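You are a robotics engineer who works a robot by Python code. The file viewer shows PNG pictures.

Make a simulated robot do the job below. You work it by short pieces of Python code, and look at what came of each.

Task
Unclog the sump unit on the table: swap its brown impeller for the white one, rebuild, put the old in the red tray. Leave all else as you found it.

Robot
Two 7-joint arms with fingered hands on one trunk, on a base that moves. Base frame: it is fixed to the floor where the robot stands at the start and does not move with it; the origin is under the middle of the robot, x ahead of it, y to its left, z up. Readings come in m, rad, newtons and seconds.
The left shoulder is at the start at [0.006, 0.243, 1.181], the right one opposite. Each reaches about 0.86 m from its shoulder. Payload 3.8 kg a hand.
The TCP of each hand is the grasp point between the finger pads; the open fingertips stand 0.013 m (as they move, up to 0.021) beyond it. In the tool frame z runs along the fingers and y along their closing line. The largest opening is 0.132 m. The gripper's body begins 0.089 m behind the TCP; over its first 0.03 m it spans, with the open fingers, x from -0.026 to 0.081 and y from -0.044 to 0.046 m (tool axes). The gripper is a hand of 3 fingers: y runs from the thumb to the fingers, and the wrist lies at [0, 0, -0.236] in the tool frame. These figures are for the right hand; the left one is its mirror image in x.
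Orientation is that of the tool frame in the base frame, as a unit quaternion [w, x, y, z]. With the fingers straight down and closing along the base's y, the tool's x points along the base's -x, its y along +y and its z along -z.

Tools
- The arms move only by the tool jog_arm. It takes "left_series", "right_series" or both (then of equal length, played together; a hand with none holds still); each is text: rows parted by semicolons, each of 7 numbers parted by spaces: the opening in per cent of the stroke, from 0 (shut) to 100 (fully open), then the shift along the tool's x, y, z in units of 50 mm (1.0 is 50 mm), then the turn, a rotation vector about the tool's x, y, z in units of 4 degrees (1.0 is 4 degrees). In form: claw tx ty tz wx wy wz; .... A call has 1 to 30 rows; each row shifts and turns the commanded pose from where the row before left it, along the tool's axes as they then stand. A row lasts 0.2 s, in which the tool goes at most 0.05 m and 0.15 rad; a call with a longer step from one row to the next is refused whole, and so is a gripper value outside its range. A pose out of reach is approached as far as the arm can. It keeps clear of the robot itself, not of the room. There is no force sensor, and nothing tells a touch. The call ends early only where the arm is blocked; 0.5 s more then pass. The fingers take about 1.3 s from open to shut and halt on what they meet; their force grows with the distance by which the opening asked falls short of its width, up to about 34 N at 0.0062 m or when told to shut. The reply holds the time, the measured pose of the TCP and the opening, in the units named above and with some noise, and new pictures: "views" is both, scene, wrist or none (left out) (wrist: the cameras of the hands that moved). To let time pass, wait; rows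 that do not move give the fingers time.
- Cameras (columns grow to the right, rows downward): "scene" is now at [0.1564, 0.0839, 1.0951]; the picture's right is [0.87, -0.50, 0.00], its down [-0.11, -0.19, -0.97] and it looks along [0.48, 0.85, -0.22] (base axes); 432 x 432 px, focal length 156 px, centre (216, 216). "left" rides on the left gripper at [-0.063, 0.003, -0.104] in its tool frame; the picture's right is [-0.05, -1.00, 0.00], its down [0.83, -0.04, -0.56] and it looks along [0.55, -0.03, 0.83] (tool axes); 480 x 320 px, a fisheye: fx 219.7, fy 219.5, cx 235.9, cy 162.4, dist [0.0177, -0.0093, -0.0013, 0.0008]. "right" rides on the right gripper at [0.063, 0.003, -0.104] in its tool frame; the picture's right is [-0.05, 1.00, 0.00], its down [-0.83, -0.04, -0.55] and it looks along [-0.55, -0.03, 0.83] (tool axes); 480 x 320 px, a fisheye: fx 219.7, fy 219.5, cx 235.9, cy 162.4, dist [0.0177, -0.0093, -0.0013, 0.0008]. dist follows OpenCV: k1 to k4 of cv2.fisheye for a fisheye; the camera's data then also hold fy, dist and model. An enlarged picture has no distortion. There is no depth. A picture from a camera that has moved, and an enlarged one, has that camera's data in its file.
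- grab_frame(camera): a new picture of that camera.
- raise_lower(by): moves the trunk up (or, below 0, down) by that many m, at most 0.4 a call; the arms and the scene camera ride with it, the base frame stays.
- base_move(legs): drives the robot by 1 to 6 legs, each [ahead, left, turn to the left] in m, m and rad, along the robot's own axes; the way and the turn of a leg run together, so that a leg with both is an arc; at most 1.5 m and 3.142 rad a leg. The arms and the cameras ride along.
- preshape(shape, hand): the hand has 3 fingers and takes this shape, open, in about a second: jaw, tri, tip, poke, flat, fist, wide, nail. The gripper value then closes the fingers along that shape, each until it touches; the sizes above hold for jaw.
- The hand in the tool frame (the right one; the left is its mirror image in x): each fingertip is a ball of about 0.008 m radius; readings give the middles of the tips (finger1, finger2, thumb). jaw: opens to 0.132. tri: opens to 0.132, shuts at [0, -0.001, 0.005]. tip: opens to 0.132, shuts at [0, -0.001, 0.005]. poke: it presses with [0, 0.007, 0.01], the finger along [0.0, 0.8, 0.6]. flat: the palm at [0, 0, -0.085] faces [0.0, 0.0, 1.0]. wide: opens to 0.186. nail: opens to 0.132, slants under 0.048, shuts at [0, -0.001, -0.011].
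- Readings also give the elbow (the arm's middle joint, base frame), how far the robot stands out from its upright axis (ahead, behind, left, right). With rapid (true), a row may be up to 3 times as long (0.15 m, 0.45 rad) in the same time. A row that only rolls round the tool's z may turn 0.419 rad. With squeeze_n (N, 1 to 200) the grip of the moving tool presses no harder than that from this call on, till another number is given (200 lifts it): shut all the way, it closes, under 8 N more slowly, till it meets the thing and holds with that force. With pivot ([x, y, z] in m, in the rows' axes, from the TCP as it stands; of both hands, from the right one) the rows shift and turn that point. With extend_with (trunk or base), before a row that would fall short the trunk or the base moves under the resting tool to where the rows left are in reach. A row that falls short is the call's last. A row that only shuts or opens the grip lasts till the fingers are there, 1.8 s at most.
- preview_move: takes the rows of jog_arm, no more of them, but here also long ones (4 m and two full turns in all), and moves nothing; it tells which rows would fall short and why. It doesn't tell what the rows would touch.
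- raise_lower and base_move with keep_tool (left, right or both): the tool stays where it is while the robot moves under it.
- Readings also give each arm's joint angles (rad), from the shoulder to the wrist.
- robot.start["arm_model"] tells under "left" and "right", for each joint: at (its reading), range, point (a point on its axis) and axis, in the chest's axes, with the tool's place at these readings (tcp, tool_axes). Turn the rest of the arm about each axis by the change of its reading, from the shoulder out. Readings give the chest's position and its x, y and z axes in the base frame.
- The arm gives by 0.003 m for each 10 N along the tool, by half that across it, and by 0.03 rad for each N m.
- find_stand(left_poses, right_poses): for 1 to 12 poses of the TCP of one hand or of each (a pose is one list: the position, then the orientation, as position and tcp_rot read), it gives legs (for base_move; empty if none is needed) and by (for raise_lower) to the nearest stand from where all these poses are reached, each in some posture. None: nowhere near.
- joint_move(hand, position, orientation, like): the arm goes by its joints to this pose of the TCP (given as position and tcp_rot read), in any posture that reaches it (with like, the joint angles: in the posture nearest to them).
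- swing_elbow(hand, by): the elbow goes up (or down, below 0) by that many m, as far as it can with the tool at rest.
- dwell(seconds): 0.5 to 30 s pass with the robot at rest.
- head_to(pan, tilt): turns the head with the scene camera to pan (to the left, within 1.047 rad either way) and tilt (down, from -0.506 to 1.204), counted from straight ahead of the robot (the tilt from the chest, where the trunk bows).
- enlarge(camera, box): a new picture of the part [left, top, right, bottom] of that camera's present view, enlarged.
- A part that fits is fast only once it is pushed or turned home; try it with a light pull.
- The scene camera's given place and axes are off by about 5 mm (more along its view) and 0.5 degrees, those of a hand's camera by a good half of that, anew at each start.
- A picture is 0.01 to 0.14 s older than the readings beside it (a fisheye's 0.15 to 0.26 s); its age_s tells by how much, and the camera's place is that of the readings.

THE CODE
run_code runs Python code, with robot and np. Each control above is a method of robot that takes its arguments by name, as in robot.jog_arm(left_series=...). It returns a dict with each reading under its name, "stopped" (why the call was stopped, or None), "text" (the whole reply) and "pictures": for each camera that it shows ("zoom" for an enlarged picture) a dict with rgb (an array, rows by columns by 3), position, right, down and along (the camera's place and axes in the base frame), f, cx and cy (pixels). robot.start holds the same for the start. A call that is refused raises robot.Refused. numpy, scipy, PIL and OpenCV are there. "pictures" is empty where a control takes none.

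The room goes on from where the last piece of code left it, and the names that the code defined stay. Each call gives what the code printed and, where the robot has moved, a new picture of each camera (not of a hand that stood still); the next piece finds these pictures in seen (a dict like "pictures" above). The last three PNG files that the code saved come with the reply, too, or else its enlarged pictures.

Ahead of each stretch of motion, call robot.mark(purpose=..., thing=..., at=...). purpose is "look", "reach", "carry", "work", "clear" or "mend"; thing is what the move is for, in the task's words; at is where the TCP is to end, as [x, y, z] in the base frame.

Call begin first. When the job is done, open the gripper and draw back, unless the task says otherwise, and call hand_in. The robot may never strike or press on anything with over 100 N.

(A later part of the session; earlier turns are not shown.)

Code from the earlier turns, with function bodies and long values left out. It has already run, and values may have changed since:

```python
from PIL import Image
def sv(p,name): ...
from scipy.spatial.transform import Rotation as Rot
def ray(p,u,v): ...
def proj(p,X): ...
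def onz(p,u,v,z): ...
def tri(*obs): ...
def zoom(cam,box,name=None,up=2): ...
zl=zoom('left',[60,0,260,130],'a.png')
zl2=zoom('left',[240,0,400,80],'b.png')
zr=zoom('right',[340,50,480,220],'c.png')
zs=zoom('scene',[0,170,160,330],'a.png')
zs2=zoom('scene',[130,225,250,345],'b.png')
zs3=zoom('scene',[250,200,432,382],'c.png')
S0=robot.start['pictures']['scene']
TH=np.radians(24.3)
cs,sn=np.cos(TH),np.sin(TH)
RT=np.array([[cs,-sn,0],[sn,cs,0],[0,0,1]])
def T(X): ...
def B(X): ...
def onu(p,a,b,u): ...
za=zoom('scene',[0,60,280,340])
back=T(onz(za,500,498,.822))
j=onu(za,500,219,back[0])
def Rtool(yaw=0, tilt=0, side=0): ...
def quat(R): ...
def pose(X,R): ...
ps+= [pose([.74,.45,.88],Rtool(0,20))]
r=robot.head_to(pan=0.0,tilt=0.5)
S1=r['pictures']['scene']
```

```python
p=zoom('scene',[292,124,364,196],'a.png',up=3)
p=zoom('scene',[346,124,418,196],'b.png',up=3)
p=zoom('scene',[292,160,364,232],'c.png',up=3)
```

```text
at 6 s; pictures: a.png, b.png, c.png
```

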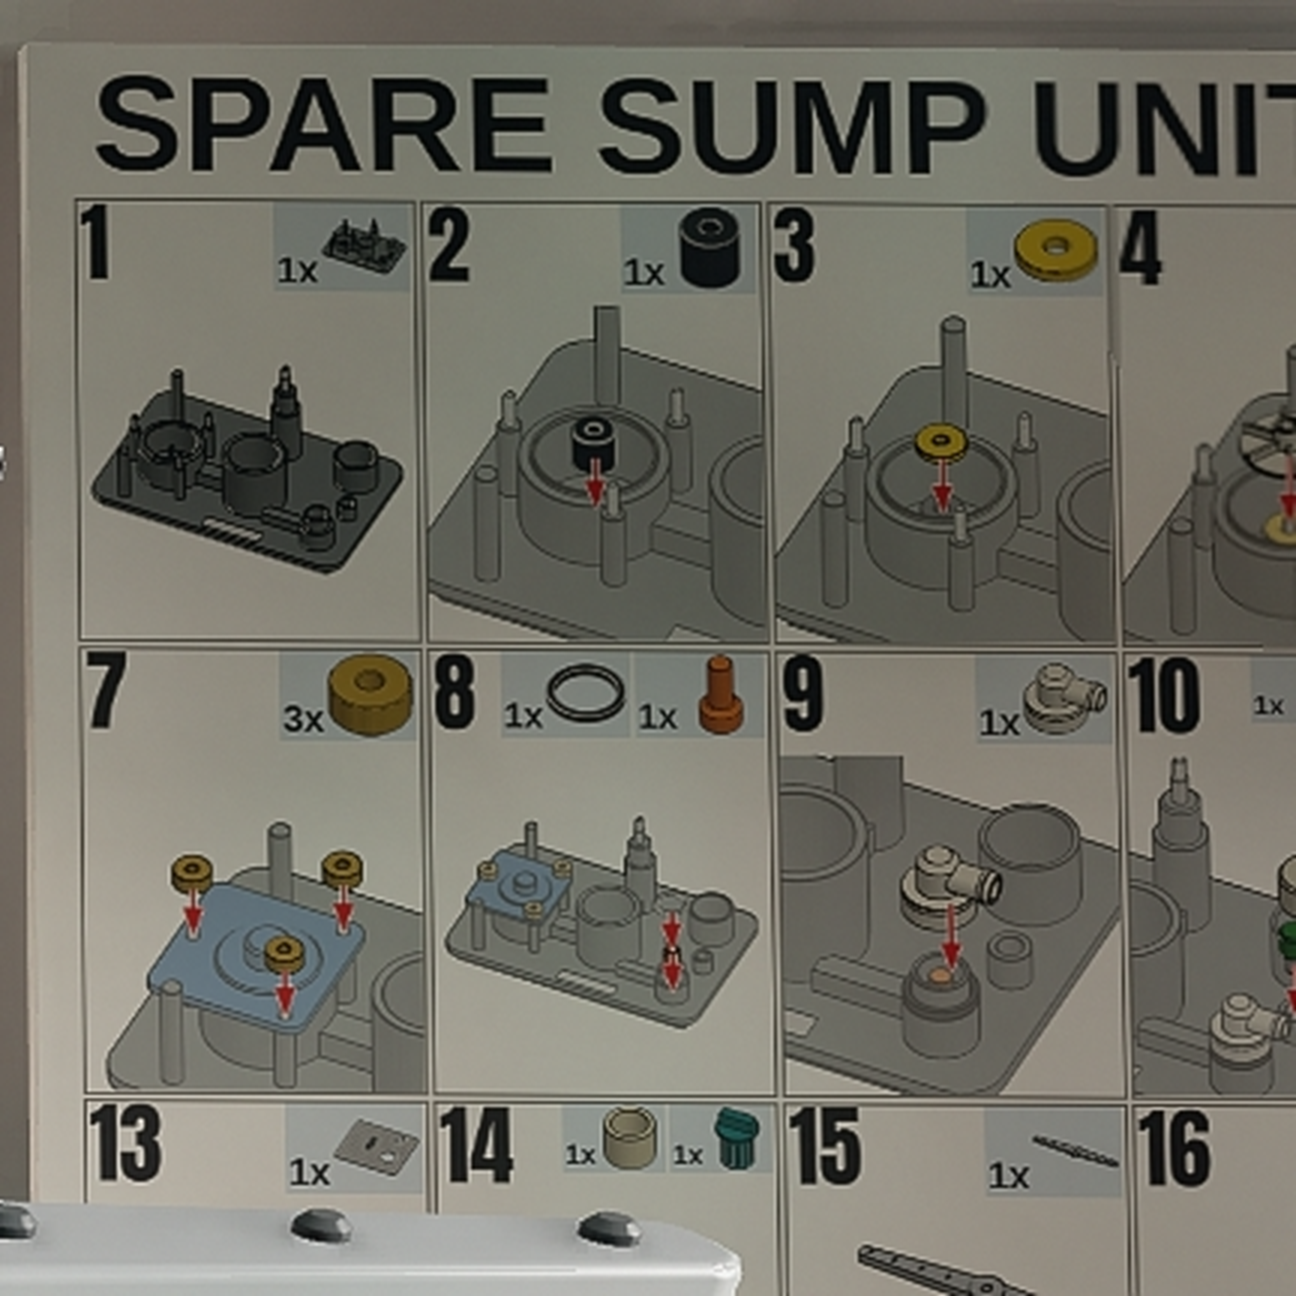

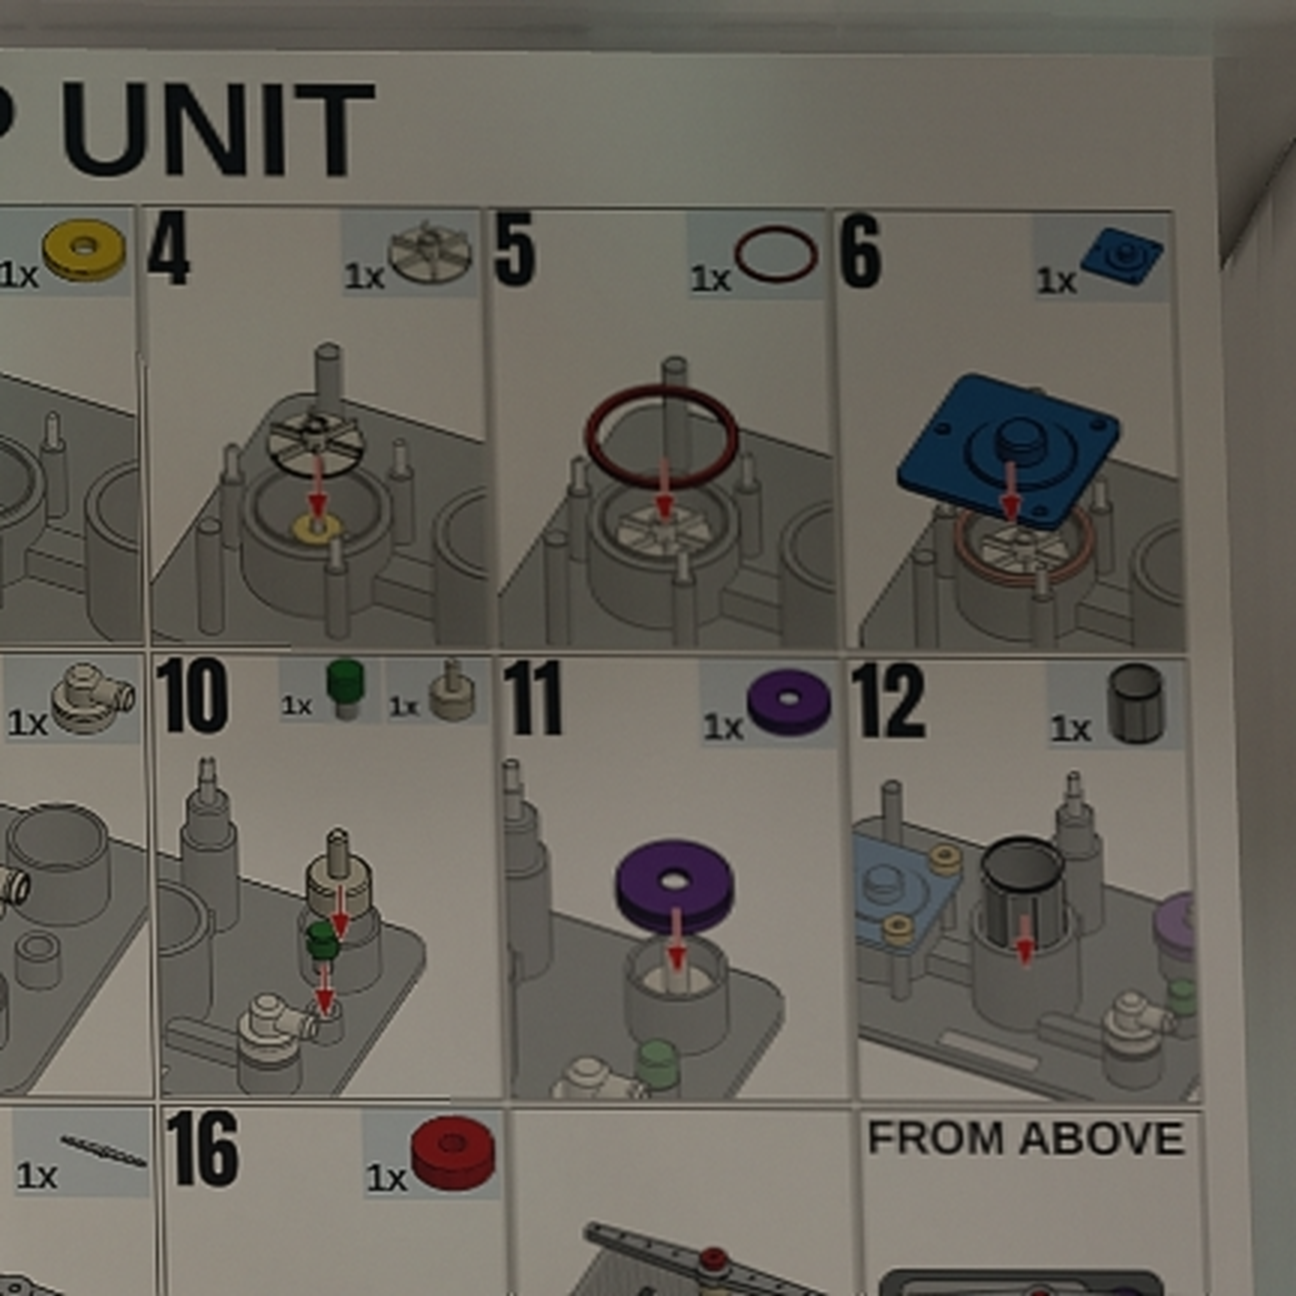

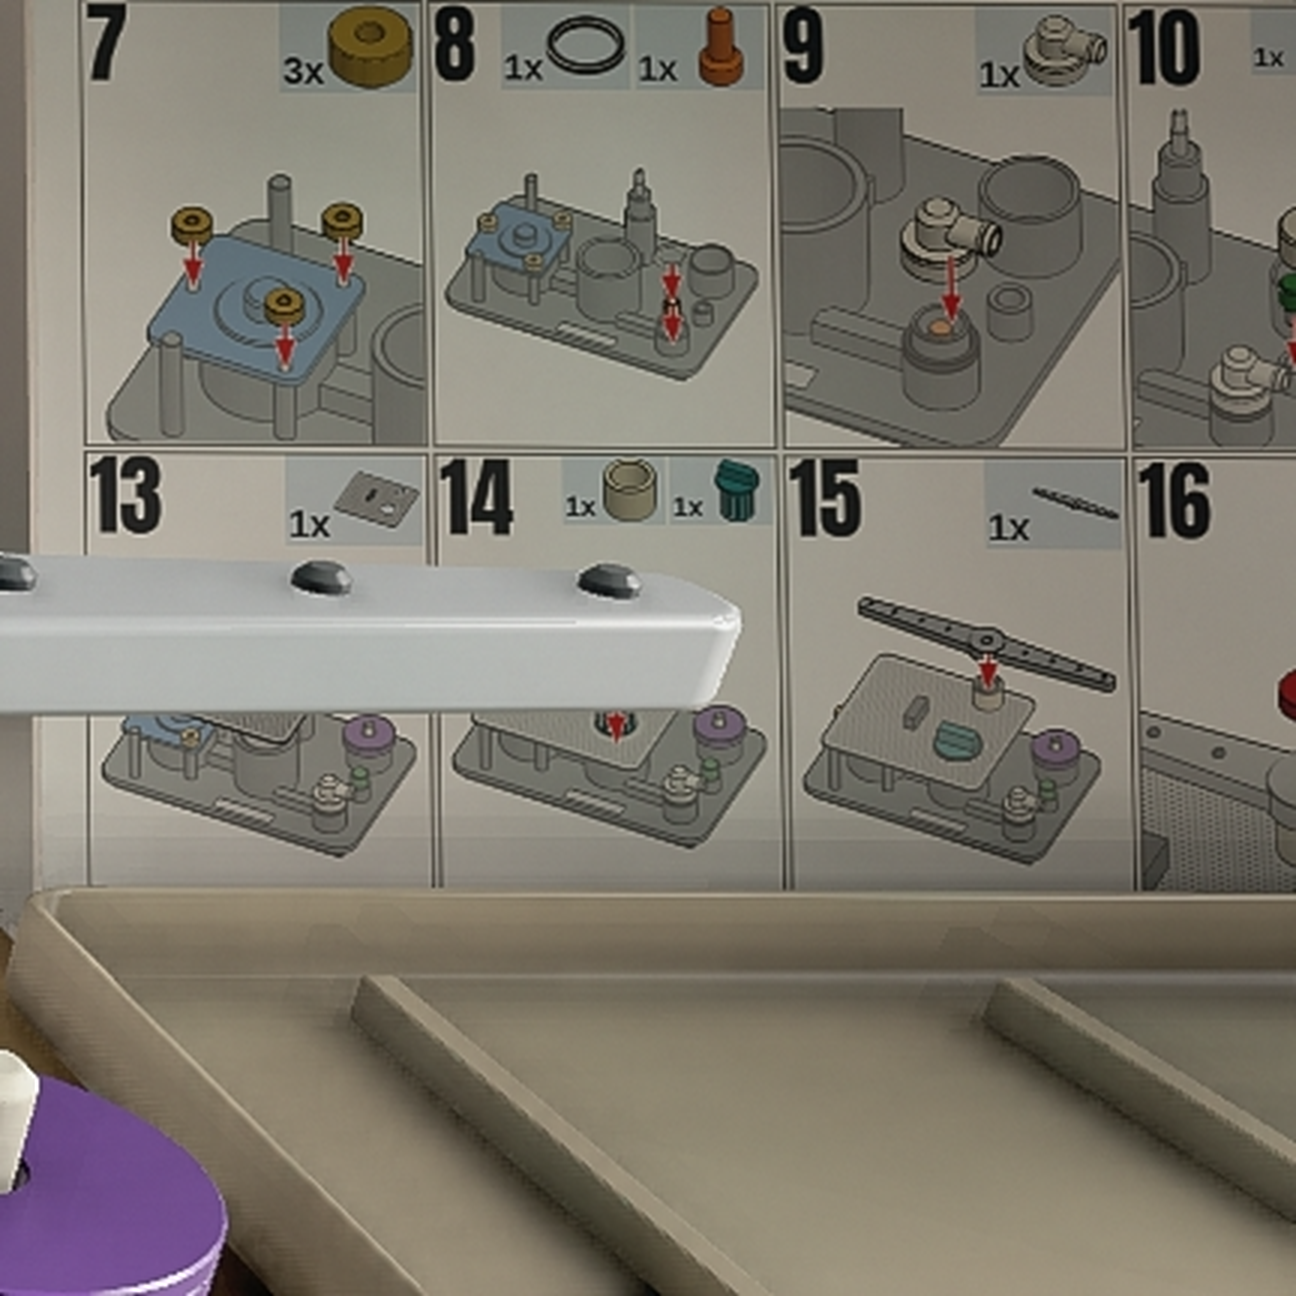

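```python
A1=zoom('scene',[150,165,300,315],'a.png')
H1=zoom('right',[110,90,270,250],'b.png')
A2=zoom('scene',[215,170,287,242],'c.png')
print(T(A1['position']),T(H1['position']),H1['f'])
```

```text
[0.32175575 0.32355917 1.0688    ] [0.42957017 0.33270202 1.139     ] 1116.2
at 6 s; pictures: a.png, b.png, c.png
```

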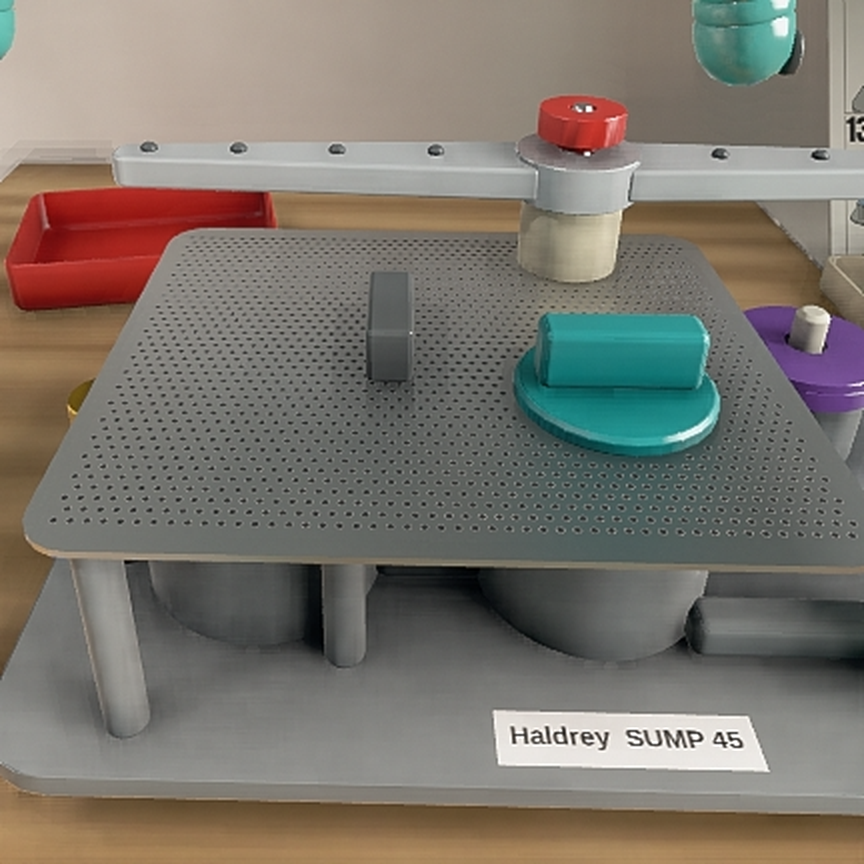

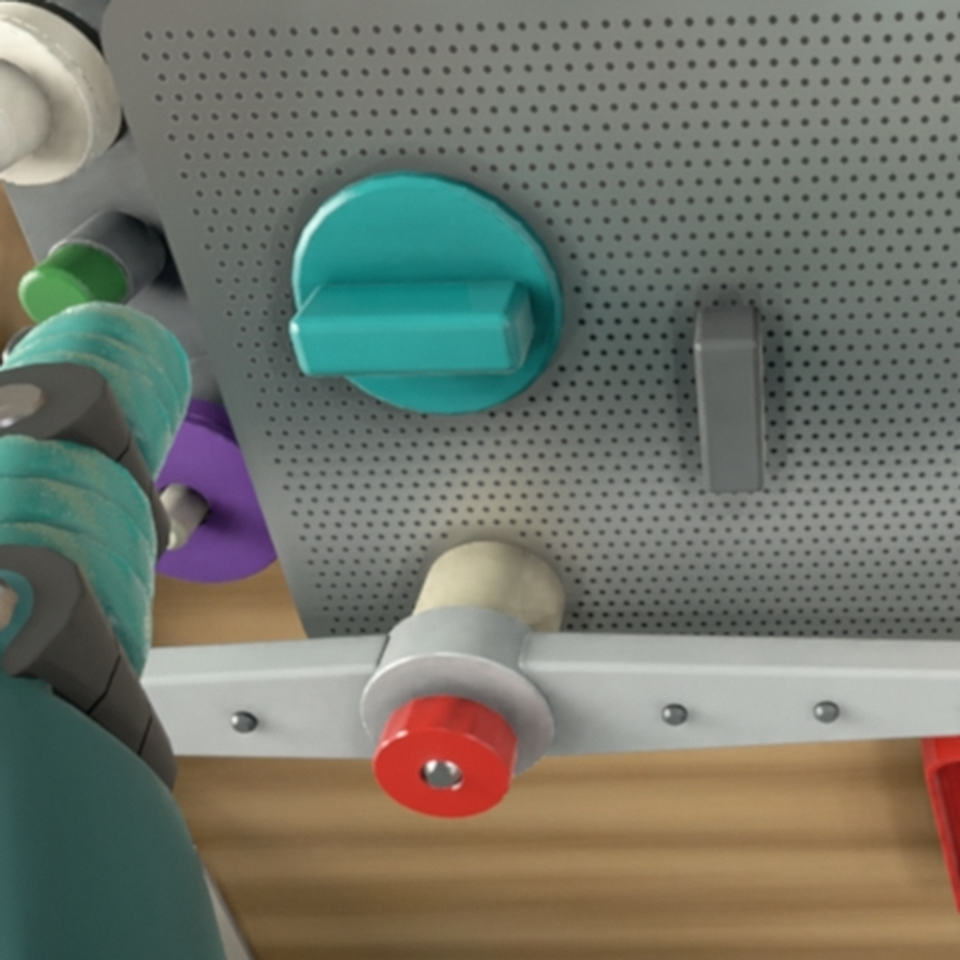

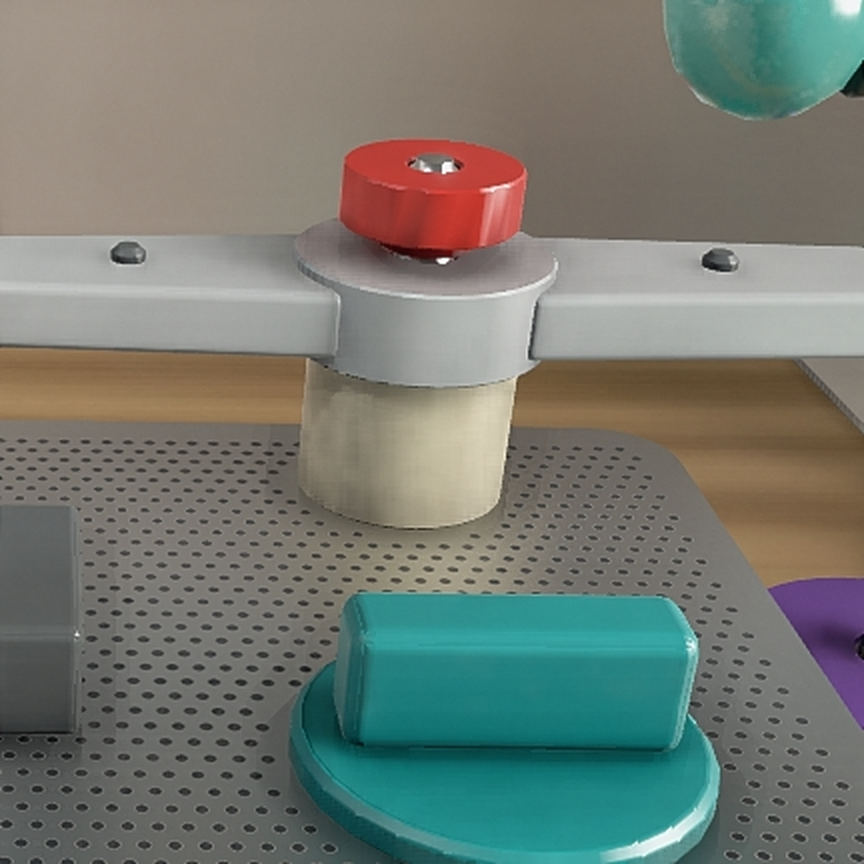

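```python
from scipy.optimize import least_squares
np.set_printoptions(precision=4,suppress=True,linewidth=150)
CAL={'scene':np.zeros(6),'left':np.zeros(6),'right':np.zeros(6)}
for p in (zs,zs2,zs3,A1,A2,za,S0,S1): p['cam']='scene'
for p in (zl,zl2): p['cam']='left'
for p in (H1,zr): p['cam']='right'
def corr(p,c=None):
    c=CAL[p['cam']] if c is None else c
    M=np.stack([p['right'],p['down'],p['along']],1)
    U,_,Vt=np.linalg.svd(M); M=U@Vt
    q={k:v for k,v in p.items() if k!='rgb'}
    q['position']=p['position']+M@c[:3]
    M2=M@Rot.from_rotvec(c[3:]).as_matrix()
    q['right'],q['down'],q['along']=M2[:,0],M2[:,1],M2[:,2]
    return q
_zoom=zoom
def zoom(cam,box,name=None,up=2):
    p=_zoom(cam,box,name,up); p['cam']=cam; return p
def TRI(*obs):
    X,e=tri(*[(corr(p),u,v) for p,u,v in obs]); return T(X),e
def ONZ(p,u,v,z): return T(onz(corr(p),u,v,z))
def PROJ(p,X): return proj(corr(p),np.atleast_2d(X)@RT.T)
OBS={
'stud':[(zs,484,224),(A1,583,108),(A2,435,163),(H1,441,773)],
'L1':[(zs,385,256),(zl,275,47),(A1,436,150),(A2,128,252),(H1,675,714)],
'L2':[(zs,310,257),(zl,150,135),(A1,337,149),(H1,826,712)],
'L3':[(zs,236,258),(zl,36,215),(A1,238,148)],
'L4':[(zs,168,258),(A1,149,147)],
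'R1':[(zs,592,254),(A1,721,154),(A2,720,260),(H1,243,722)],
'R2':[(zs,665,253),(A1,821,155)],
'green':[(zs,668,459),(zl2,185,273),(H1,55,294)],
'imp':[(zs2,276,453),(zl2,581,422)],
'elbow':[(zs,548,466),(zl2,200,535)],
'labelNR':[(zs,357,675),(A1,769,771)],
'labelNL':[(zs,153,685),(A1,499,765)],
'labelFR':[(zs,392,643),(A1,751,716)],
'labelFL':[(zs,194,651),(A1,493,710)],
}
def bundle(OBS,verbose=True):
    names=list(OBS); cams=['scene','left','right']
    X0=np.array([tri(*[(corr(p),u,v) for p,u,v in OBS[n]])[0] for n in names])
    sig={'scene':np.array([.004,.004,.006,.007,.007,.007]),'left':np.array([.002,.002,.003,.004,.004,.004]),'right':np.array([.002,.002,.003,.004,.004,.004])}
    def res(x):
        C={c:x[6*i:6*i+6] for i,c in enumerate(cams)}; X=x[18:].reshape(-1,3); out=[]; cache={}
        for n,P in zip(names,X):
            for p,u,v in OBS[n]:
                if id(p) not in cache: cache[id(p)]=corr(p,C[p['cam']])
                q=cache[id(p)]
                out+=list((proj(q,P)[0]-[u,v])/p['f']/0.002)
        for c in cams: out+=list(C[c]/sig[c])
        return np.array(out)
    s=least_squares(res,np.concatenate([CAL[c] for c in cams]+[X0.ravel()]),x_scale=0.001,loss='soft_l1')
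    for i,c in enumerate(cams): CAL[c]=s.x[6*i:6*i+6]
    P={n:T(X) for n,X in zip(names,s.x[18:].reshape(-1,3))}
    if verbose:
        print(CAL)
        for n in names: print(n,P[n],[tuple((PROJ(p,P[n])[0]-[u,v]).round(0).astype(int).tolist()) for p,u,v in OBS[n]])
    return P
P=bundle(OBS)
```

```text
{'scene': array([ 0.    ,  0.0004, -0.002 ,  0.0006,  0.009 ,  0.0016]), 'left': array([-0.0003, -0.0005, -0.0026,  0.0007, -0.0008, -0.0003]), 'right': array([ 0.0001, -0.0011,  0.0001,  0.0009,  0.0001, -0.0008])}
stud [0.6233 0.2518 0.9767] [(0, 0), (0, 0), (0, 2), (0, 1)]
L1 [0.6239 0.302  0.9612] [(0, 0), (0, 0), (0, 0), (1, 1), (0, 0)]
L2 [0.6249 0.3369 0.9613] [(1, 0), (0, 0), (0, 0), (1, 0)]
L3 [0.6262 0.3722 0.9611] [(0, 0), (0, 0), (0, 0)]
L4 [0.6276 0.4042 0.9611] [(0, 1), (0, -1)]
R1 [0.6214 0.2022 0.961 ] [(1, -1), (-1, -1), (0, -1), (0, -3)]
R2 [0.6202 0.167  0.9607] [(0, 0), (0, 0)]
green [0.5488 0.1456 0.8839] [(0, 1), (0, 0), (0, 1)]
imp [0.4782 0.0277 0.8407] [(0, 0), (0, 0)]
elbow [0.4962 0.1605 0.9137] [(0, 0), (0, 0)]
labelNR [0.4652 0.2213 0.8491] [(0, 0), (0, 0)]
labelNL [0.4671 0.2912 0.8487] [(0, 0), (0, 0)]
labelFR [0.4806 0.2206 0.8497] [(0, 0), (0, 0)]
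labelFL [0.4821 0.2912 0.8502] [(0, -1), (0, 1)]
at 6 s; pictures: none, as the robot has not moved
```

```python
from PIL import ImageDraw
def circ(c,r,n=60):
    a=np.linspace(0,2*np.pi,n); return np.stack([c[0]+r*np.cos(a),c[1]+r*np.sin(a),np.full(n,c[2])],1)
def rect(c,du,dv,yaw=0):
    k=np.array([[-1,-1],[1,-1],[1,1],[-1,1],[-1,-1]])*[du/2,dv/2]; a=np.radians(yaw)
    k=k@np.array([[np.cos(a),np.sin(a)],[-np.sin(a),np.cos(a)]])
    return np.c_[k+np.array(c[:2]),np.full(5,c[2])]
def draw(p,curves,name):
    im=Image.fromarray(p['rgb']).copy(); d=ImageDraw.Draw(im)
    for c in curves:
        q=PROJ(p,c)
        if len(q)==1: d.ellipse([q[0,0]-2,q[0,1]-2,q[0,0]+2,q[0,1]+2],fill=(255,0,255))
        else: d.line([tuple(a) for a in q],fill=(255,255,0),width=1)
    im.save(name)
def fitcirc(obs,c0,r0,fix={}):
    # obs: (pic,[pixels]) on one level circle
    def res(x):
        x=x.copy()
        for k,v in fix.items(): x[k]=v
        out=[]
        for p,pts in obs:
            q=PROJ(p,circ(x[:3],x[3],720))
            for a in pts:
                dd=np.linalg.norm(q-a,axis=1); i=min(max(np.argmin(dd),1),718); t=q[i+1]-q[i-1]; t/=np.linalg.norm(t)
                out.append(t[0]*(a[1]-q[i,1])-t[1]*(a[0]-q[i,0]))
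        return np.array(out)
    s=least_squares(res,np.r_[c0,r0],x_scale=0.001,diff_step=None,jac='3-point'); x=s.x
    for k,v in fix.items(): x[k]=v
    return x,round(float(np.sqrt(np.mean(s.fun**2))),1)
print('nut top',fitcirc([(A2,[(344,163),(527,171),(435,140),(435,193)]),(H1,[(374,770),(514,775),(447,817),(440,727)])],[.623,.252,.976],.014))
print('nut low',fitcirc([(A2,[(341,218),(521,228),(435,250)]),(H1,[(445,697)])],[.623,.252,.966],.014,{0:.6233,1:.2518}))
print('hub top',fitcirc([(A2,[(295,255),(557,265),(430,295)]),(H1,[(362,705),(554,725),(450,654)])],[.623,.252,.96],.02))
print('hub low',fitcirc([(A2,[(430,386),(340,369)]),(H1,[(460,606)])],[.623,.252,.946],.02,{0:.6233,1:.2518}))
print('spacer low',fitcirc([(A2,[(298,485),(503,495),(400,529)]),(H1,[(490,541),(565,600)])],[.623,.252,.92],.016))
print('teal disc top',fitcirc([(A1,[(519,385),(719,402),(620,446)]),(H1,[(294,275),(552,310),(410,177),(440,412)])],[.535,.252,.925],.028))
print('teal handle',TRI((A1,546,315),(H1,514,372)),TRI((A1,700,318),(H1,306,374)),TRI((A1,540,333),(H1,508,318)),TRI((A1,705,337),(H1,296,322)))
print('grey handle',TRI((A1,372,273),(H1,760,490)),TRI((A1,409,273),(H1,709,491)),TRI((A1,368,330),(H1,760,346)),TRI((A1,411,331),(H1,698,346)),TRI((A1,370,381),(H1,755,305)))
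print('mesh pts',[ONZ(A1,u,v,.921) for u,v in [(100,557),(800,570),(40,490),(160,262),(220,229),(650,234),(715,265),(850,480)]])
Z=zoom('scene',[0,0,432,432])
print('red tray',TRI((A1,42,193),(dict(seen['right'],cam='right'),333,237)),TRI((A1,6,265),(dict(seen['right'],cam='right'),331,206)),TRI((A1,268,191),(dict(seen['right'],cam='right'),272,251)))
print('bracket',TRI((Z,200,203),(za,82,281)),TRI((Z,187,138),(za,62,212)))
print('back',ONZ(Z,320,385,.82),ONZ(za,500,498,.82))
```

```text
nut top (array([0.6235, 0.252 , 0.9766, 0.015 ]), 1.4)
nut low (array([0.6233, 0.2518, 0.9675, 0.0149]), 2.1)
hub top (array([0.6242, 0.252 , 0.9617, 0.0221]), 0.7)
hub low (array([0.6233, 0.2518, 0.946 , 0.0209]), 0.4)
spacer low (array([0.6252, 0.2512, 0.917 , 0.0184]), 0.5)
teal disc top (array([0.5371, 0.2526, 0.9199, 0.0282]), 1.9)
teal handle (array([0.5441, 0.2745, 0.9399]), [0.0001, 0.0001]) (array([0.5428, 0.2309, 0.9396]), [0.0005, 0.0005]) (array([0.5301, 0.2776, 0.9426]), [0.0011, 0.0011]) (array([0.5297, 0.2335, 0.9412]), [0.0001, 0.0001])
grey handle (array([0.5806, 0.3241, 0.9346]), [0.0005, 0.0005]) (array([0.5803, 0.3123, 0.9348]), [0.0003, 0.0003]) (array([0.5426, 0.3255, 0.9358]), [0.0, 0.0]) (array([0.5419, 0.313 , 0.9359]), [0.0003, 0.0003]) (array([0.5418, 0.3247, 0.9187]), [0.0003, 0.0003])
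mesh pts [array([0.4687, 0.385 , 0.921 ]), array([0.4645, 0.2299, 0.921 ]), array([0.4911, 0.4057, 0.921 ]), array([0.6156, 0.4023, 0.921 ]), array([0.6447, 0.3848, 0.921 ]), array([0.6402, 0.2159, 0.921 ]), array([0.6134, 0.1993, 0.921 ]), array([0.4945, 0.205 , 0.921 ])]
red tray (array([0.8145, 0.5235, 0.8676]), [0.004, 0.004]) (array([0.7099, 0.498 , 0.8717]), [0.0038, 0.0038]) (array([0.9015, 0.3991, 0.8326]), [0.0014, 0.0014])
bracket (array([1.0378, 0.7522, 1.1622]), [0.0006, 0.0006]) (array([1.0221, 0.7335, 1.2502]), [0.0002, 0.0002])
back [1.     0.5754 0.82  ] [0.9908 0.1662 0.82  ]
at 6 s; pictures: 033_zoom.png
```

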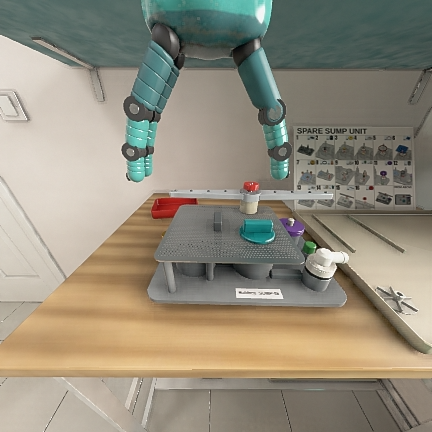

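```python
robot.mark(purpose='look',thing='shelf over the sump unit',at=[0.312,0.5017,1.0339])
r=robot.head_to(pan=0.0,tilt=-0.1)
U1=zoom('scene',[0,0,432,432],'a.png')
print(ONZ(za,137,47,1.28),ONZ(za,216,93,1.28),ONZ(S0,578/2.5,297/2.5,1.28),ONZ(S0,603/2.5,314/2.5,1.28),ONZ(S0,418/2.5,341/2.5,1.28))
```

```text
[0.6361 0.2849 1.28  ] [0.7043 0.2844 1.28  ] [0.643  0.2848 1.28  ] [0.7172 0.2875 1.28  ] [0.6571 0.6127 1.28  ]
at 8 s; pictures: scene, a.png
```

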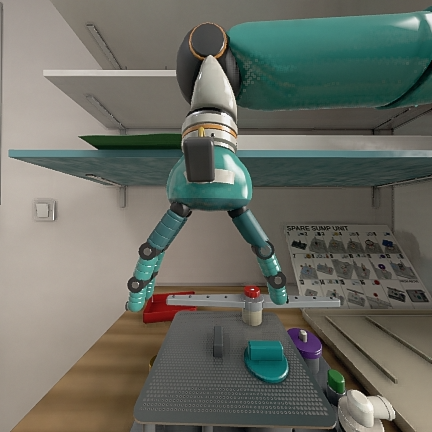

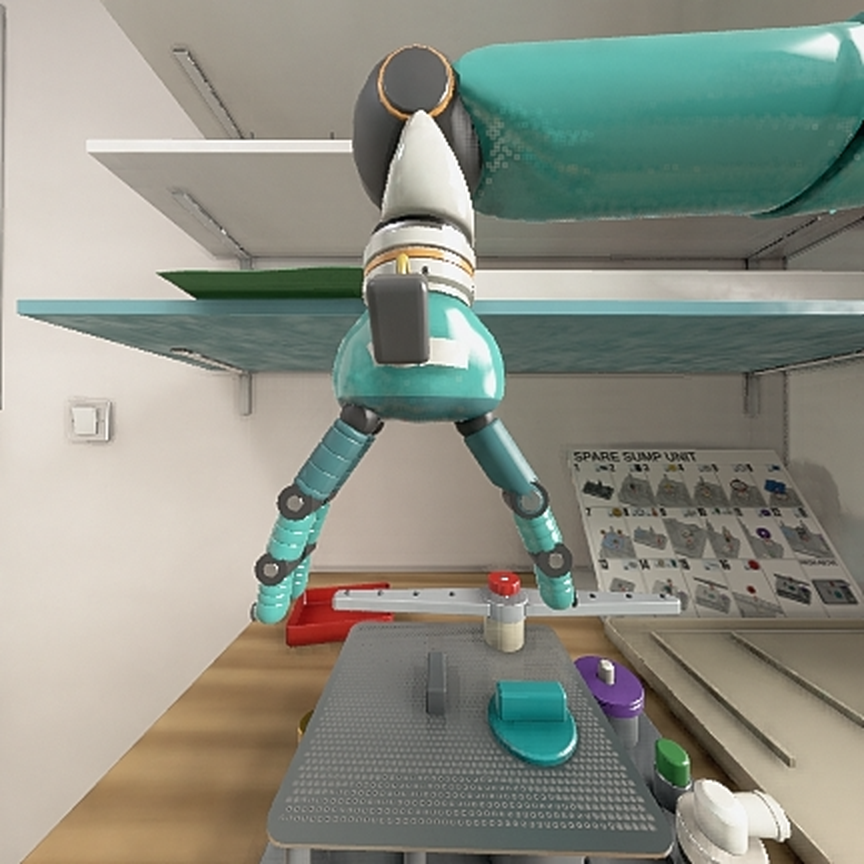

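```python
print('shelf corner low',TRI((U1,18,313),(S0,373/2.5,374/2.5)),'top',TRI((U1,18,300),(S0,374/2.5,366/2.5)))
print('green corner',TRI((U1,158,271),(S0,417/2.5,341/2.5)))
print('upper shelf',TRI((U1,87,152),(S0,394/2.5,250/2.5)))
for z in (1.25,1.255,1.26): print(z,ONZ(U1,600,314,z),ONZ(za,500,125,z),ONZ(U1,600,374,z),ONZ(za,500,219,z))
print(T(U1['position']))
q=corr(U1)
for (a,b) in [(352,140),(482,140),(362,260),(476,260),(333,380),(505,380),(415,45),(600,38),(600,217)]: print(a,b,onu(q,a,b,0.491))
```

```text
shelf corner low (array([0.6737, 0.7842, 1.2484]), [0.0027, 0.0027]) top (array([0.6887, 0.8026, 1.2686]), [0.0035, 0.0035])
green corner (array([0.6414, 0.5994, 1.278 ]), [0.0037, 0.0037])
upper shelf (array([0.7514, 0.7915, 1.4991]), [0.0022, 0.0022])
1.25 [0.6731 0.1308 1.25  ] [0.6632 0.0455 1.25  ] [ 1.0406 -0.0689  1.25  ] [1.0103 0.1288 1.25  ]
1.255 [0.6864 0.1236 1.255 ] [0.6777 0.0485 1.255 ] [ 1.0675 -0.0836  1.255 ] [1.0356 0.1344 1.255 ]
1.26 [0.6996 0.1164 1.26  ] [0.6923 0.0515 1.26  ] [ 1.0945 -0.0982  1.26  ] [1.0609 0.14   1.26  ]
[0.3213 0.3235 1.1168]
352 140 [0.491  0.3661 1.2766]
482 140 [0.491  0.2948 1.2768]
362 260 [0.491  0.3608 1.2108]
476 260 [0.491  0.2982 1.2109]
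333 380 [0.491  0.3767 1.145 ]
505 380 [0.491  0.2824 1.145 ]
415 45 [0.491  0.3315 1.3289]
600 38 [0.491  0.2297 1.3332]
600 217 [0.491  0.2299 1.2346]
at 8 s; pictures: none, as the robot has not moved
```

```python
from scipy.spatial.transform import Slerp
ST={}
def Rq(q): return Rot.from_quat([q[1],q[2],q[3],q[0]]).as_matrix()
def meas(r,h='right'): return T(r[h+'_position']),Rq(r[h+'_tcp_rot'])
def sync(r,h='right'):
    p,R=meas(r,h); ST[h]={'p':p,'R':R,'o':ST.get(h,{}).get('o',100.)}
def plan(wps,h='right',v=0.035,w=0.11,acc=0.012,blend=0.02):
    # wps: (pos in table frame, R or None, opening or None); smooth, blended path -> list of poses
    s=ST[h]; P_=[s['p']];R_=[s['R']];O_=[s['o']]
    for p,R,o in wps:
        P_.append(np.array(p,float) if p is not None else P_[-1]);R_.append(R if R is not None else R_[-1]);O_.append(o if o is not None else O_[-1])
    L=[max(np.linalg.norm(P_[i+1]-P_[i]),Rot.from_matrix(R_[i].T@R_[i+1]).magnitude()*v/w,1e-5) for i in range(len(wps))]
    C=np.r_[0,np.cumsum(L)]; sl=Slerp(C,Rot.from_matrix(R_)); P_=np.array(P_)
    def lin(t): return np.array([np.interp(t,C,P_[:,k]) for k in range(3)])
    def pos(t):
        for i in range(1,len(C)-1):
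            b=min(blend,L[i-1]/2,L[i]/2)
            if abs(t-C[i])<b:
                a=(t-C[i]+b)/(2*b); return (1-a)**2*lin(C[i]-b)+2*a*(1-a)*P_[i]+a*a*lin(C[i]+b)
        return lin(t)
    n=1
    while True:
        st=np.array([min(v,acc*(i+1),acc*(n-i)*0.8) for i in range(n)])
        if st.sum()>=C[-1]: break
        n+=1
    ts=np.minimum(np.cumsum(st)/st.sum()*C[-1],C[-1])
    return [(pos(t),sl(t).as_matrix(),float(np.interp(t,C,O_))) for t in ts]
def rows(ps,h='right'):
    p,R=ST[h]['p'],ST[h]['R']; out=[]
    for q,Q,o in ps:
        t=R.T@B(q-p)/0.05; wv=np.degrees(Rot.from_matrix(R.T@Q).as_rotvec())/4
        out.append('%.2f '%o+' '.join('%.5f'%a for a in np.r_[t,wv])); p,R=q,Q
    return '; '.join(out)
LAST={}
def report(r,h='right'):
    p,R=meas(r,h); s=ST[h]; tips=np.array(r[h+'_fingertips'])
    print('t',r['t'],'stop',r['stopped'],'| tcp',p,'err mm',((p-s['p'])*1000).round(1),'rot deg',np.degrees(T(Rot.from_matrix(R@s['R'].T).as_rotvec())).round(2),'| w',r[h+'_width'],'| elbow',T(r[h+'_elbow']).round(3))
    print('  tips',tips.tolist(),'q',r[h+'_joint angles'])
def run(ps,h='right',quiet=False,**kw):
    for i in range(0,len(ps),30):
        c=ps[i:i+30]; r=robot.jog_arm(**{h+'_series':rows(c,h)},**kw)
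        ST[h]={'p':c[-1][0],'R':c[-1][1],'o':c[-1][2]}; LAST['r']=r
        if r['stopped']: print(r['text']); break
    if not quiet: report(r,h)
    return r
def go(wps,h='right',kw={},**k): return run(plan(wps,h,**k),h,**kw)
def prev(wps,h='right',**k):
    ps=plan(wps,h,**k); r=robot.preview_move(**{h+'_series':rows(ps[:30],h)}); print(len(ps),r['text'])
def mark(purpose,thing,X): robot.mark(purpose=purpose,thing=thing,at=[round(float(a),4) for a in B(X)])
def pct(wd): return wd/0.132*100
def tcp_for(c,R,off=(0,0.0,0.005)): return np.array(c,float)-T(R@np.array(off))
sync(r,'right'); sync(r,'left'); print(ST)
R10=Rtool(0,10)
wp=[(tcp_for([.6235,.252,.9725],R10)+[0,0,.03],R10,pct(.052))]
prev(wp)
mark('reach','red nut',wp[-1][0])
robot.head_to(pan=-0.1,tilt=0.45)
r=go(wp); print(r['text'])
H2=zoom('right',[170,100,300,230],'a.png')
A3=zoom('scene',[190,150,290,250],'b.png')
```

```text
{'right': {'p': array([0.4913, 0.3312, 1.0344]), 'R': array([[-0.9101, -0.4145, -0.0004],
       [-0.4145,  0.9101,  0.002 ],
       [-0.0004,  0.002 , -1.    ]]), 'o': 100.0}, 'left': {'p': array([0.4272, 0.7263, 1.0627]), 'R': array([[-0.9093, -0.4162, -0.0015],
       [-0.4162,  0.9093, -0.0024],
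       [ 0.0024, -0.0015, -1.    ]]), 'o': 100.0}}
7 every row is in reach
right fingertips at the last pose, as now bent (base frame): [[0.424, 0.547, 1.001], [0.445, 0.557, 1.005], [0.496, 0.416, 1.004]]
t 10.9 stop None | tcp [0.6226 0.2509 1.0076] err mm [-0.  -1.1  0.2] rot deg [0.08 0.12 0.27] | w 0.0559 | elbow [ 0.448 -0.015  1.257]
  tips [[0.0116, 0.0336, 0.005], [-0.0118, 0.0341, 0.005], [-0.0003, -0.0383, 0.004]] q [1.742, 0.792, -1.379, 1.635, 1.58, -1.443, -0.356]
t: 10.9
left_position: [0.0905, 0.8378, 1.0627]
left_tcp_rot: [-0.001, -0.213, 0.977, -0.001]
left_width: 0.1319
left_shape: jaw
left_fingertips: [[-0.0122, 0.0738, 0.0058], [0.012, 0.0745, 0.0048], [-0.0004, -0.0753, 0.0034]]
left_joint angles: [0.241, 2.166, -0.094, 2.094, -1.033, 1.312, -1.108]
left_elbow: [-0.2025, 0.8209, 1.3581]
right_position: [0.4642, 0.4849, 1.0076]
right_tcp_rot: [0.084, -0.212, 0.974, 0.019]
right_width: 0.0559
right_shape: jaw
right_fingertips: [[0.0116, 0.0336, 0.005], [-0.0118, 0.0341, 0.005], [-0.0003, -0.0383, 0.004]]
right_joint angles: [1.742, 0.792, -1.379, 1.635, 1.58, -1.443, -0.356]
right_elbow: [0.4145, 0.1704, 1.2568]
right joints allow a turn about the tool's z of: [3.316, -2.618]
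trunk travel left (down, up): [-0.482, 0.0]
robot x, y, heading: [-0.0221, 0.3396, 0.425]
stands out: [0.525, 0.28, 0.589, 0.406]
chest position: [-0.0398, 0.3362, 1.1818]
chest axes: [[0.9024, 0.4126, -0.124], [-0.4158, 0.9094, -0.0001], [0.1128, 0.0516, 0.9923]]
head pan, tilt: [-0.099, 0.449]
at 11 s; pictures: scene, right, a.png, b.png
```

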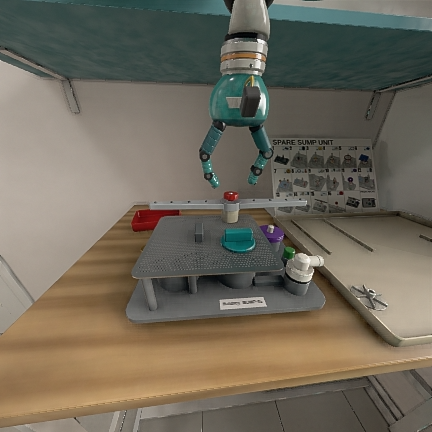

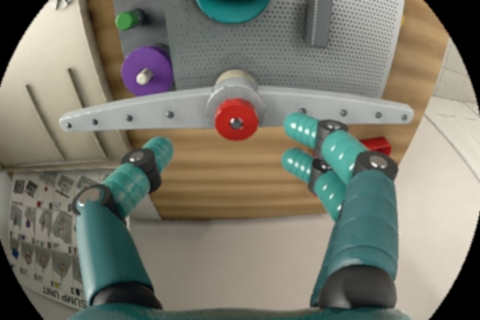

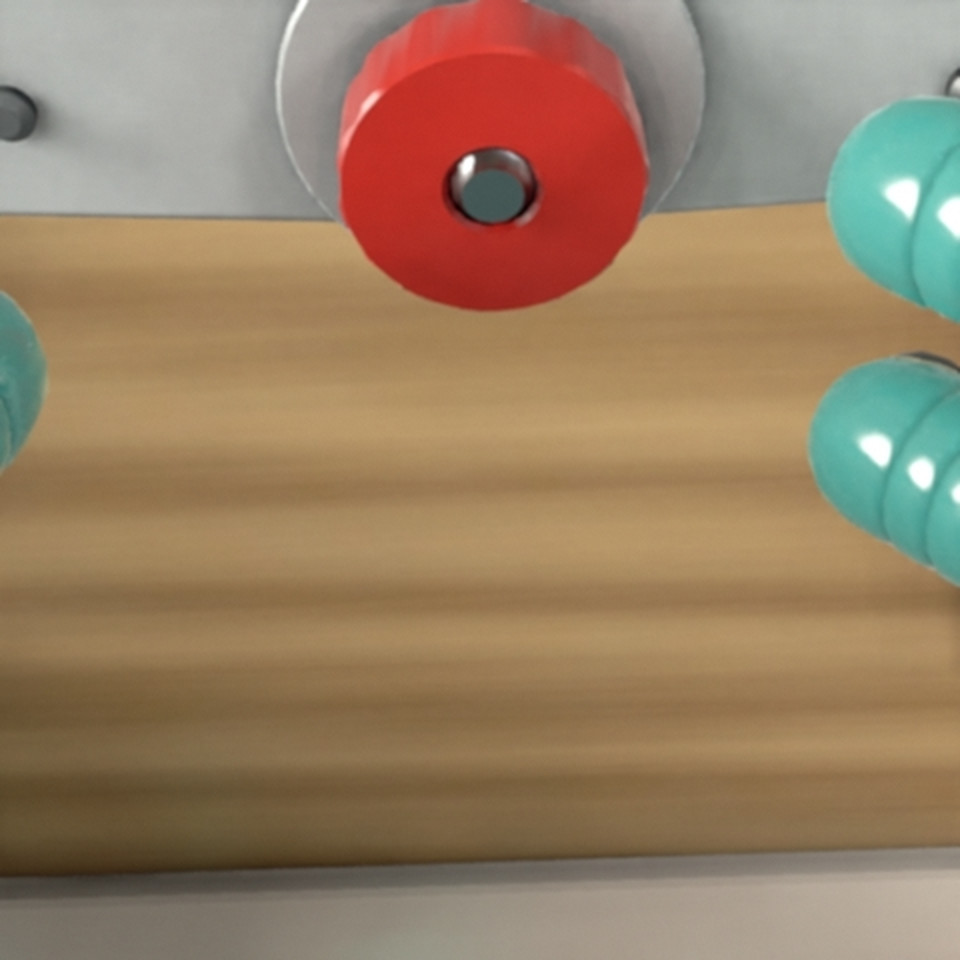

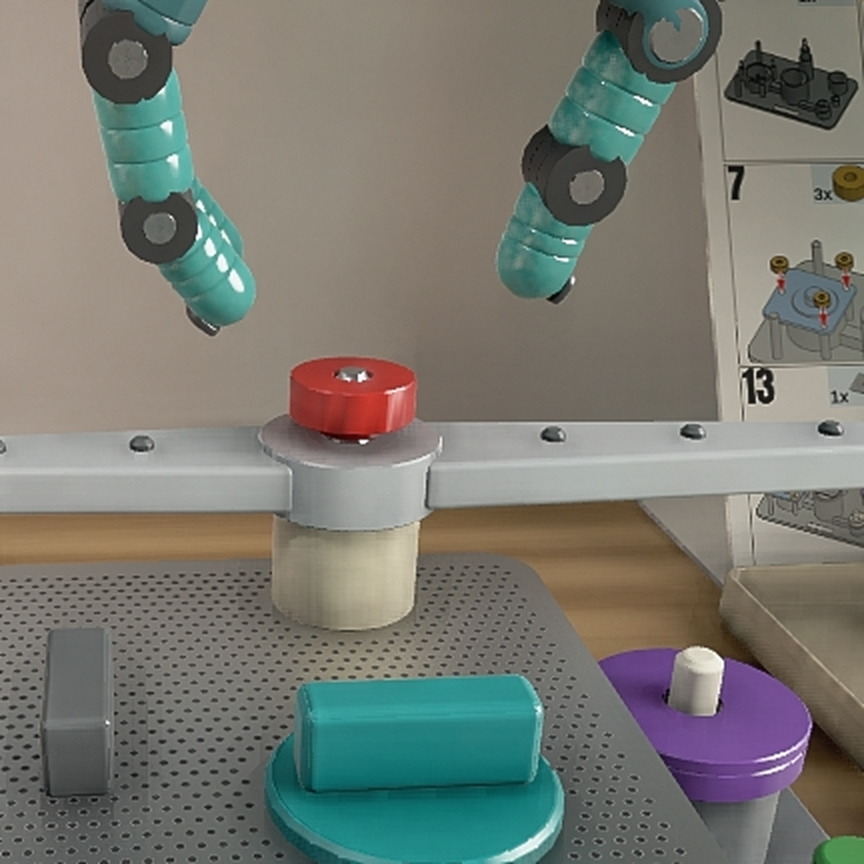

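```python
H3=zoom('right',[100,10,380,190],'a.png')
H4=zoom('right',[150,40,320,180],'b.png')
print(H3['f'],H4['f'],H2['f'])
```

```text
523.8 1052.6 1528.6
at 11 s; pictures: a.png, b.png
```

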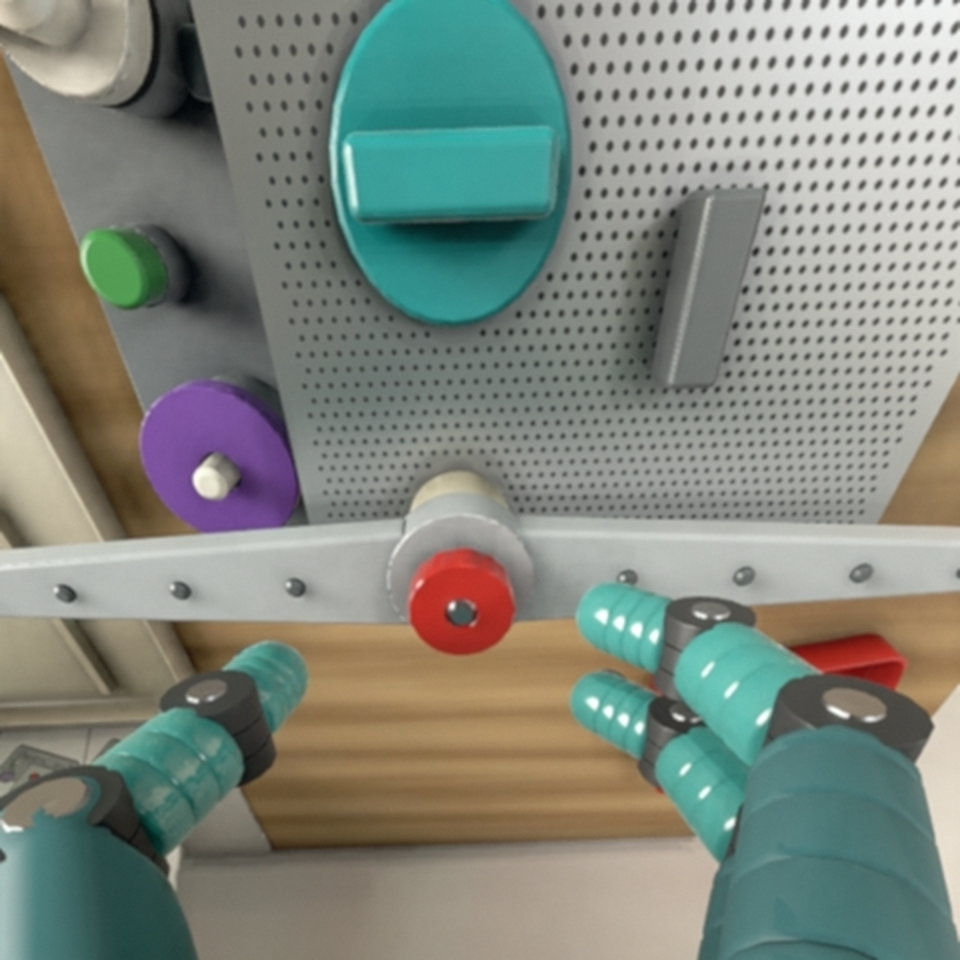

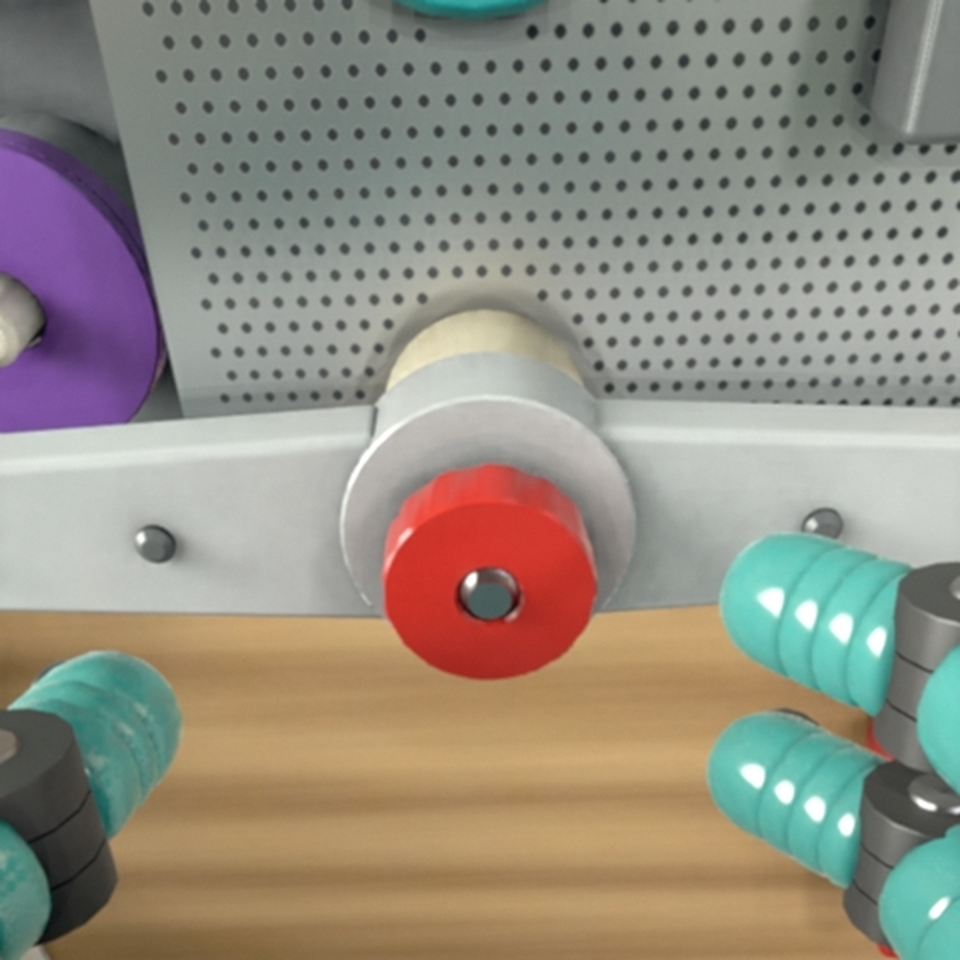

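```python
OBS['stud']=[(zs,484,222),(A1,583,105),(A2,435,158),(H1,441,775),(H2,493,195),(A3,352,370),(H4,490,600)]
OBS['L1']+=[(A3,142,443),(H4,823,524)]
OBS['L2']+=[(H3,744,576)]
OBS['L3']+=[(H3,861,573)]
OBS['R1']+=[(A3,553,434),(H4,155,544),(H3,295,587)]
OBS['R2']+=[(A3,693,431),(H3,179,591)]
OBS['R3']=[(zs,736,252),(A3,831,428),(H3,64,593)]
OBS['green']+=[(H3,112,268)]
OBS['ppin']=[(zs,688,364),(A1,815,310),(A3,702,654),(H3,209,482)]
P=bundle(OBS)
def tipsT(r,h='right'):
    p,R=meas(r,h); return np.array([p+T(R@np.array(t)) for t in r[h+'_fingertips']])
tp=tipsT(r); print(PROJ(H4,tp),PROJ(A3,tp))
def ballc(p,c,rad=0.008):
    o=T(corr(p)['position']); d=c-o; d/=np.linalg.norm(d); a=np.cross(d,[0,0,1.]);a/=np.linalg.norm(a); b=np.cross(d,a); t=np.linspace(0,2*np.pi,40)
    return c+rad*(np.outer(np.cos(t),a)+np.outer(np.sin(t),b))
s=P['stud']
cv=[circ([s[0],s[1],.9765],.015),circ([s[0],s[1],.9665],.015),circ([s[0],s[1],.961],.022),circ([s[0],s[1],.946],.022),circ([s[0],s[1],.918],.018)]
draw(H4,[ballc(H4,c) for c in tp]+cv,'a.png'); draw(A3,[ballc(A3,c) for c in tp]+cv,'b.png')
```

```text
{'scene': array([ 0.0005, -0.0002, -0.001 ,  0.0035,  0.0103,  0.    ]), 'left': array([-0.0004, -0.0019, -0.0044,  0.0022, -0.0005, -0.0001]), 'right': array([ 0.0003,  0.0003, -0.002 , -0.0001,  0.0003,  0.0018])}
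stud [0.6255 0.251  0.9784] [(-1, 0), (0, 0), (-1, 1), (0, 2), (0, 0), (1, 1), (0, 0)]
L1 [0.6264 0.3013 0.9617] [(0, 0), (0, 0), (0, 0), (-1, 1), (-2, 0), (0, 0), (0, 2)]
L2 [0.6276 0.3364 0.9616] [(1, 0), (0, 0), (0, 0), (-1, 0), (0, 0)]
L3 [0.6287 0.3716 0.9615] [(0, 0), (0, 0), (0, 0), (0, 0)]
L4 [0.6301 0.4036 0.9615] [(0, 1), (0, -1)]
R1 [0.6236 0.2009 0.9618] [(2, -1), (-1, -1), (1, 0), (0, -1), (1, -1), (0, -1), (0, 0)]
R2 [0.6228 0.1656 0.9617] [(1, -1), (0, 0), (1, -1), (0, 0)]
green [0.5513 0.1446 0.8842] [(0, 1), (0, 0), (2, 7), (0, 0)]
imp [0.4806 0.0265 0.8412] [(0, 0), (0, 0)]
elbow [0.4985 0.1596 0.9141] [(0, 0), (0, 0)]
labelNR [0.4673 0.2202 0.8494] [(0, 1), (0, -1)]
labelNL [0.4693 0.2901 0.8488] [(0, 0), (0, 0)]
labelFR [0.4827 0.2194 0.8501] [(0, 0), (0, 0)]
labelFL [0.4843 0.2901 0.8503] [(0, -1), (0, 1)]
R3 [0.6215 0.1308 0.9618] [(1, -1), (1, -1), (0, 0)]
ppin [0.6115 0.1595 0.9048] [(-1, 0), (-1, 1), (0, 0), (-1, 0)]
[[779.3999 595.8147]
 [764.9802 767.3464]
 [176.5834 720.5469]] [[218.4526 294.3437]
 [206.0071 252.7946]
 [524.2952 262.4121]]
at 11 s; pictures: a.png, b.png
```

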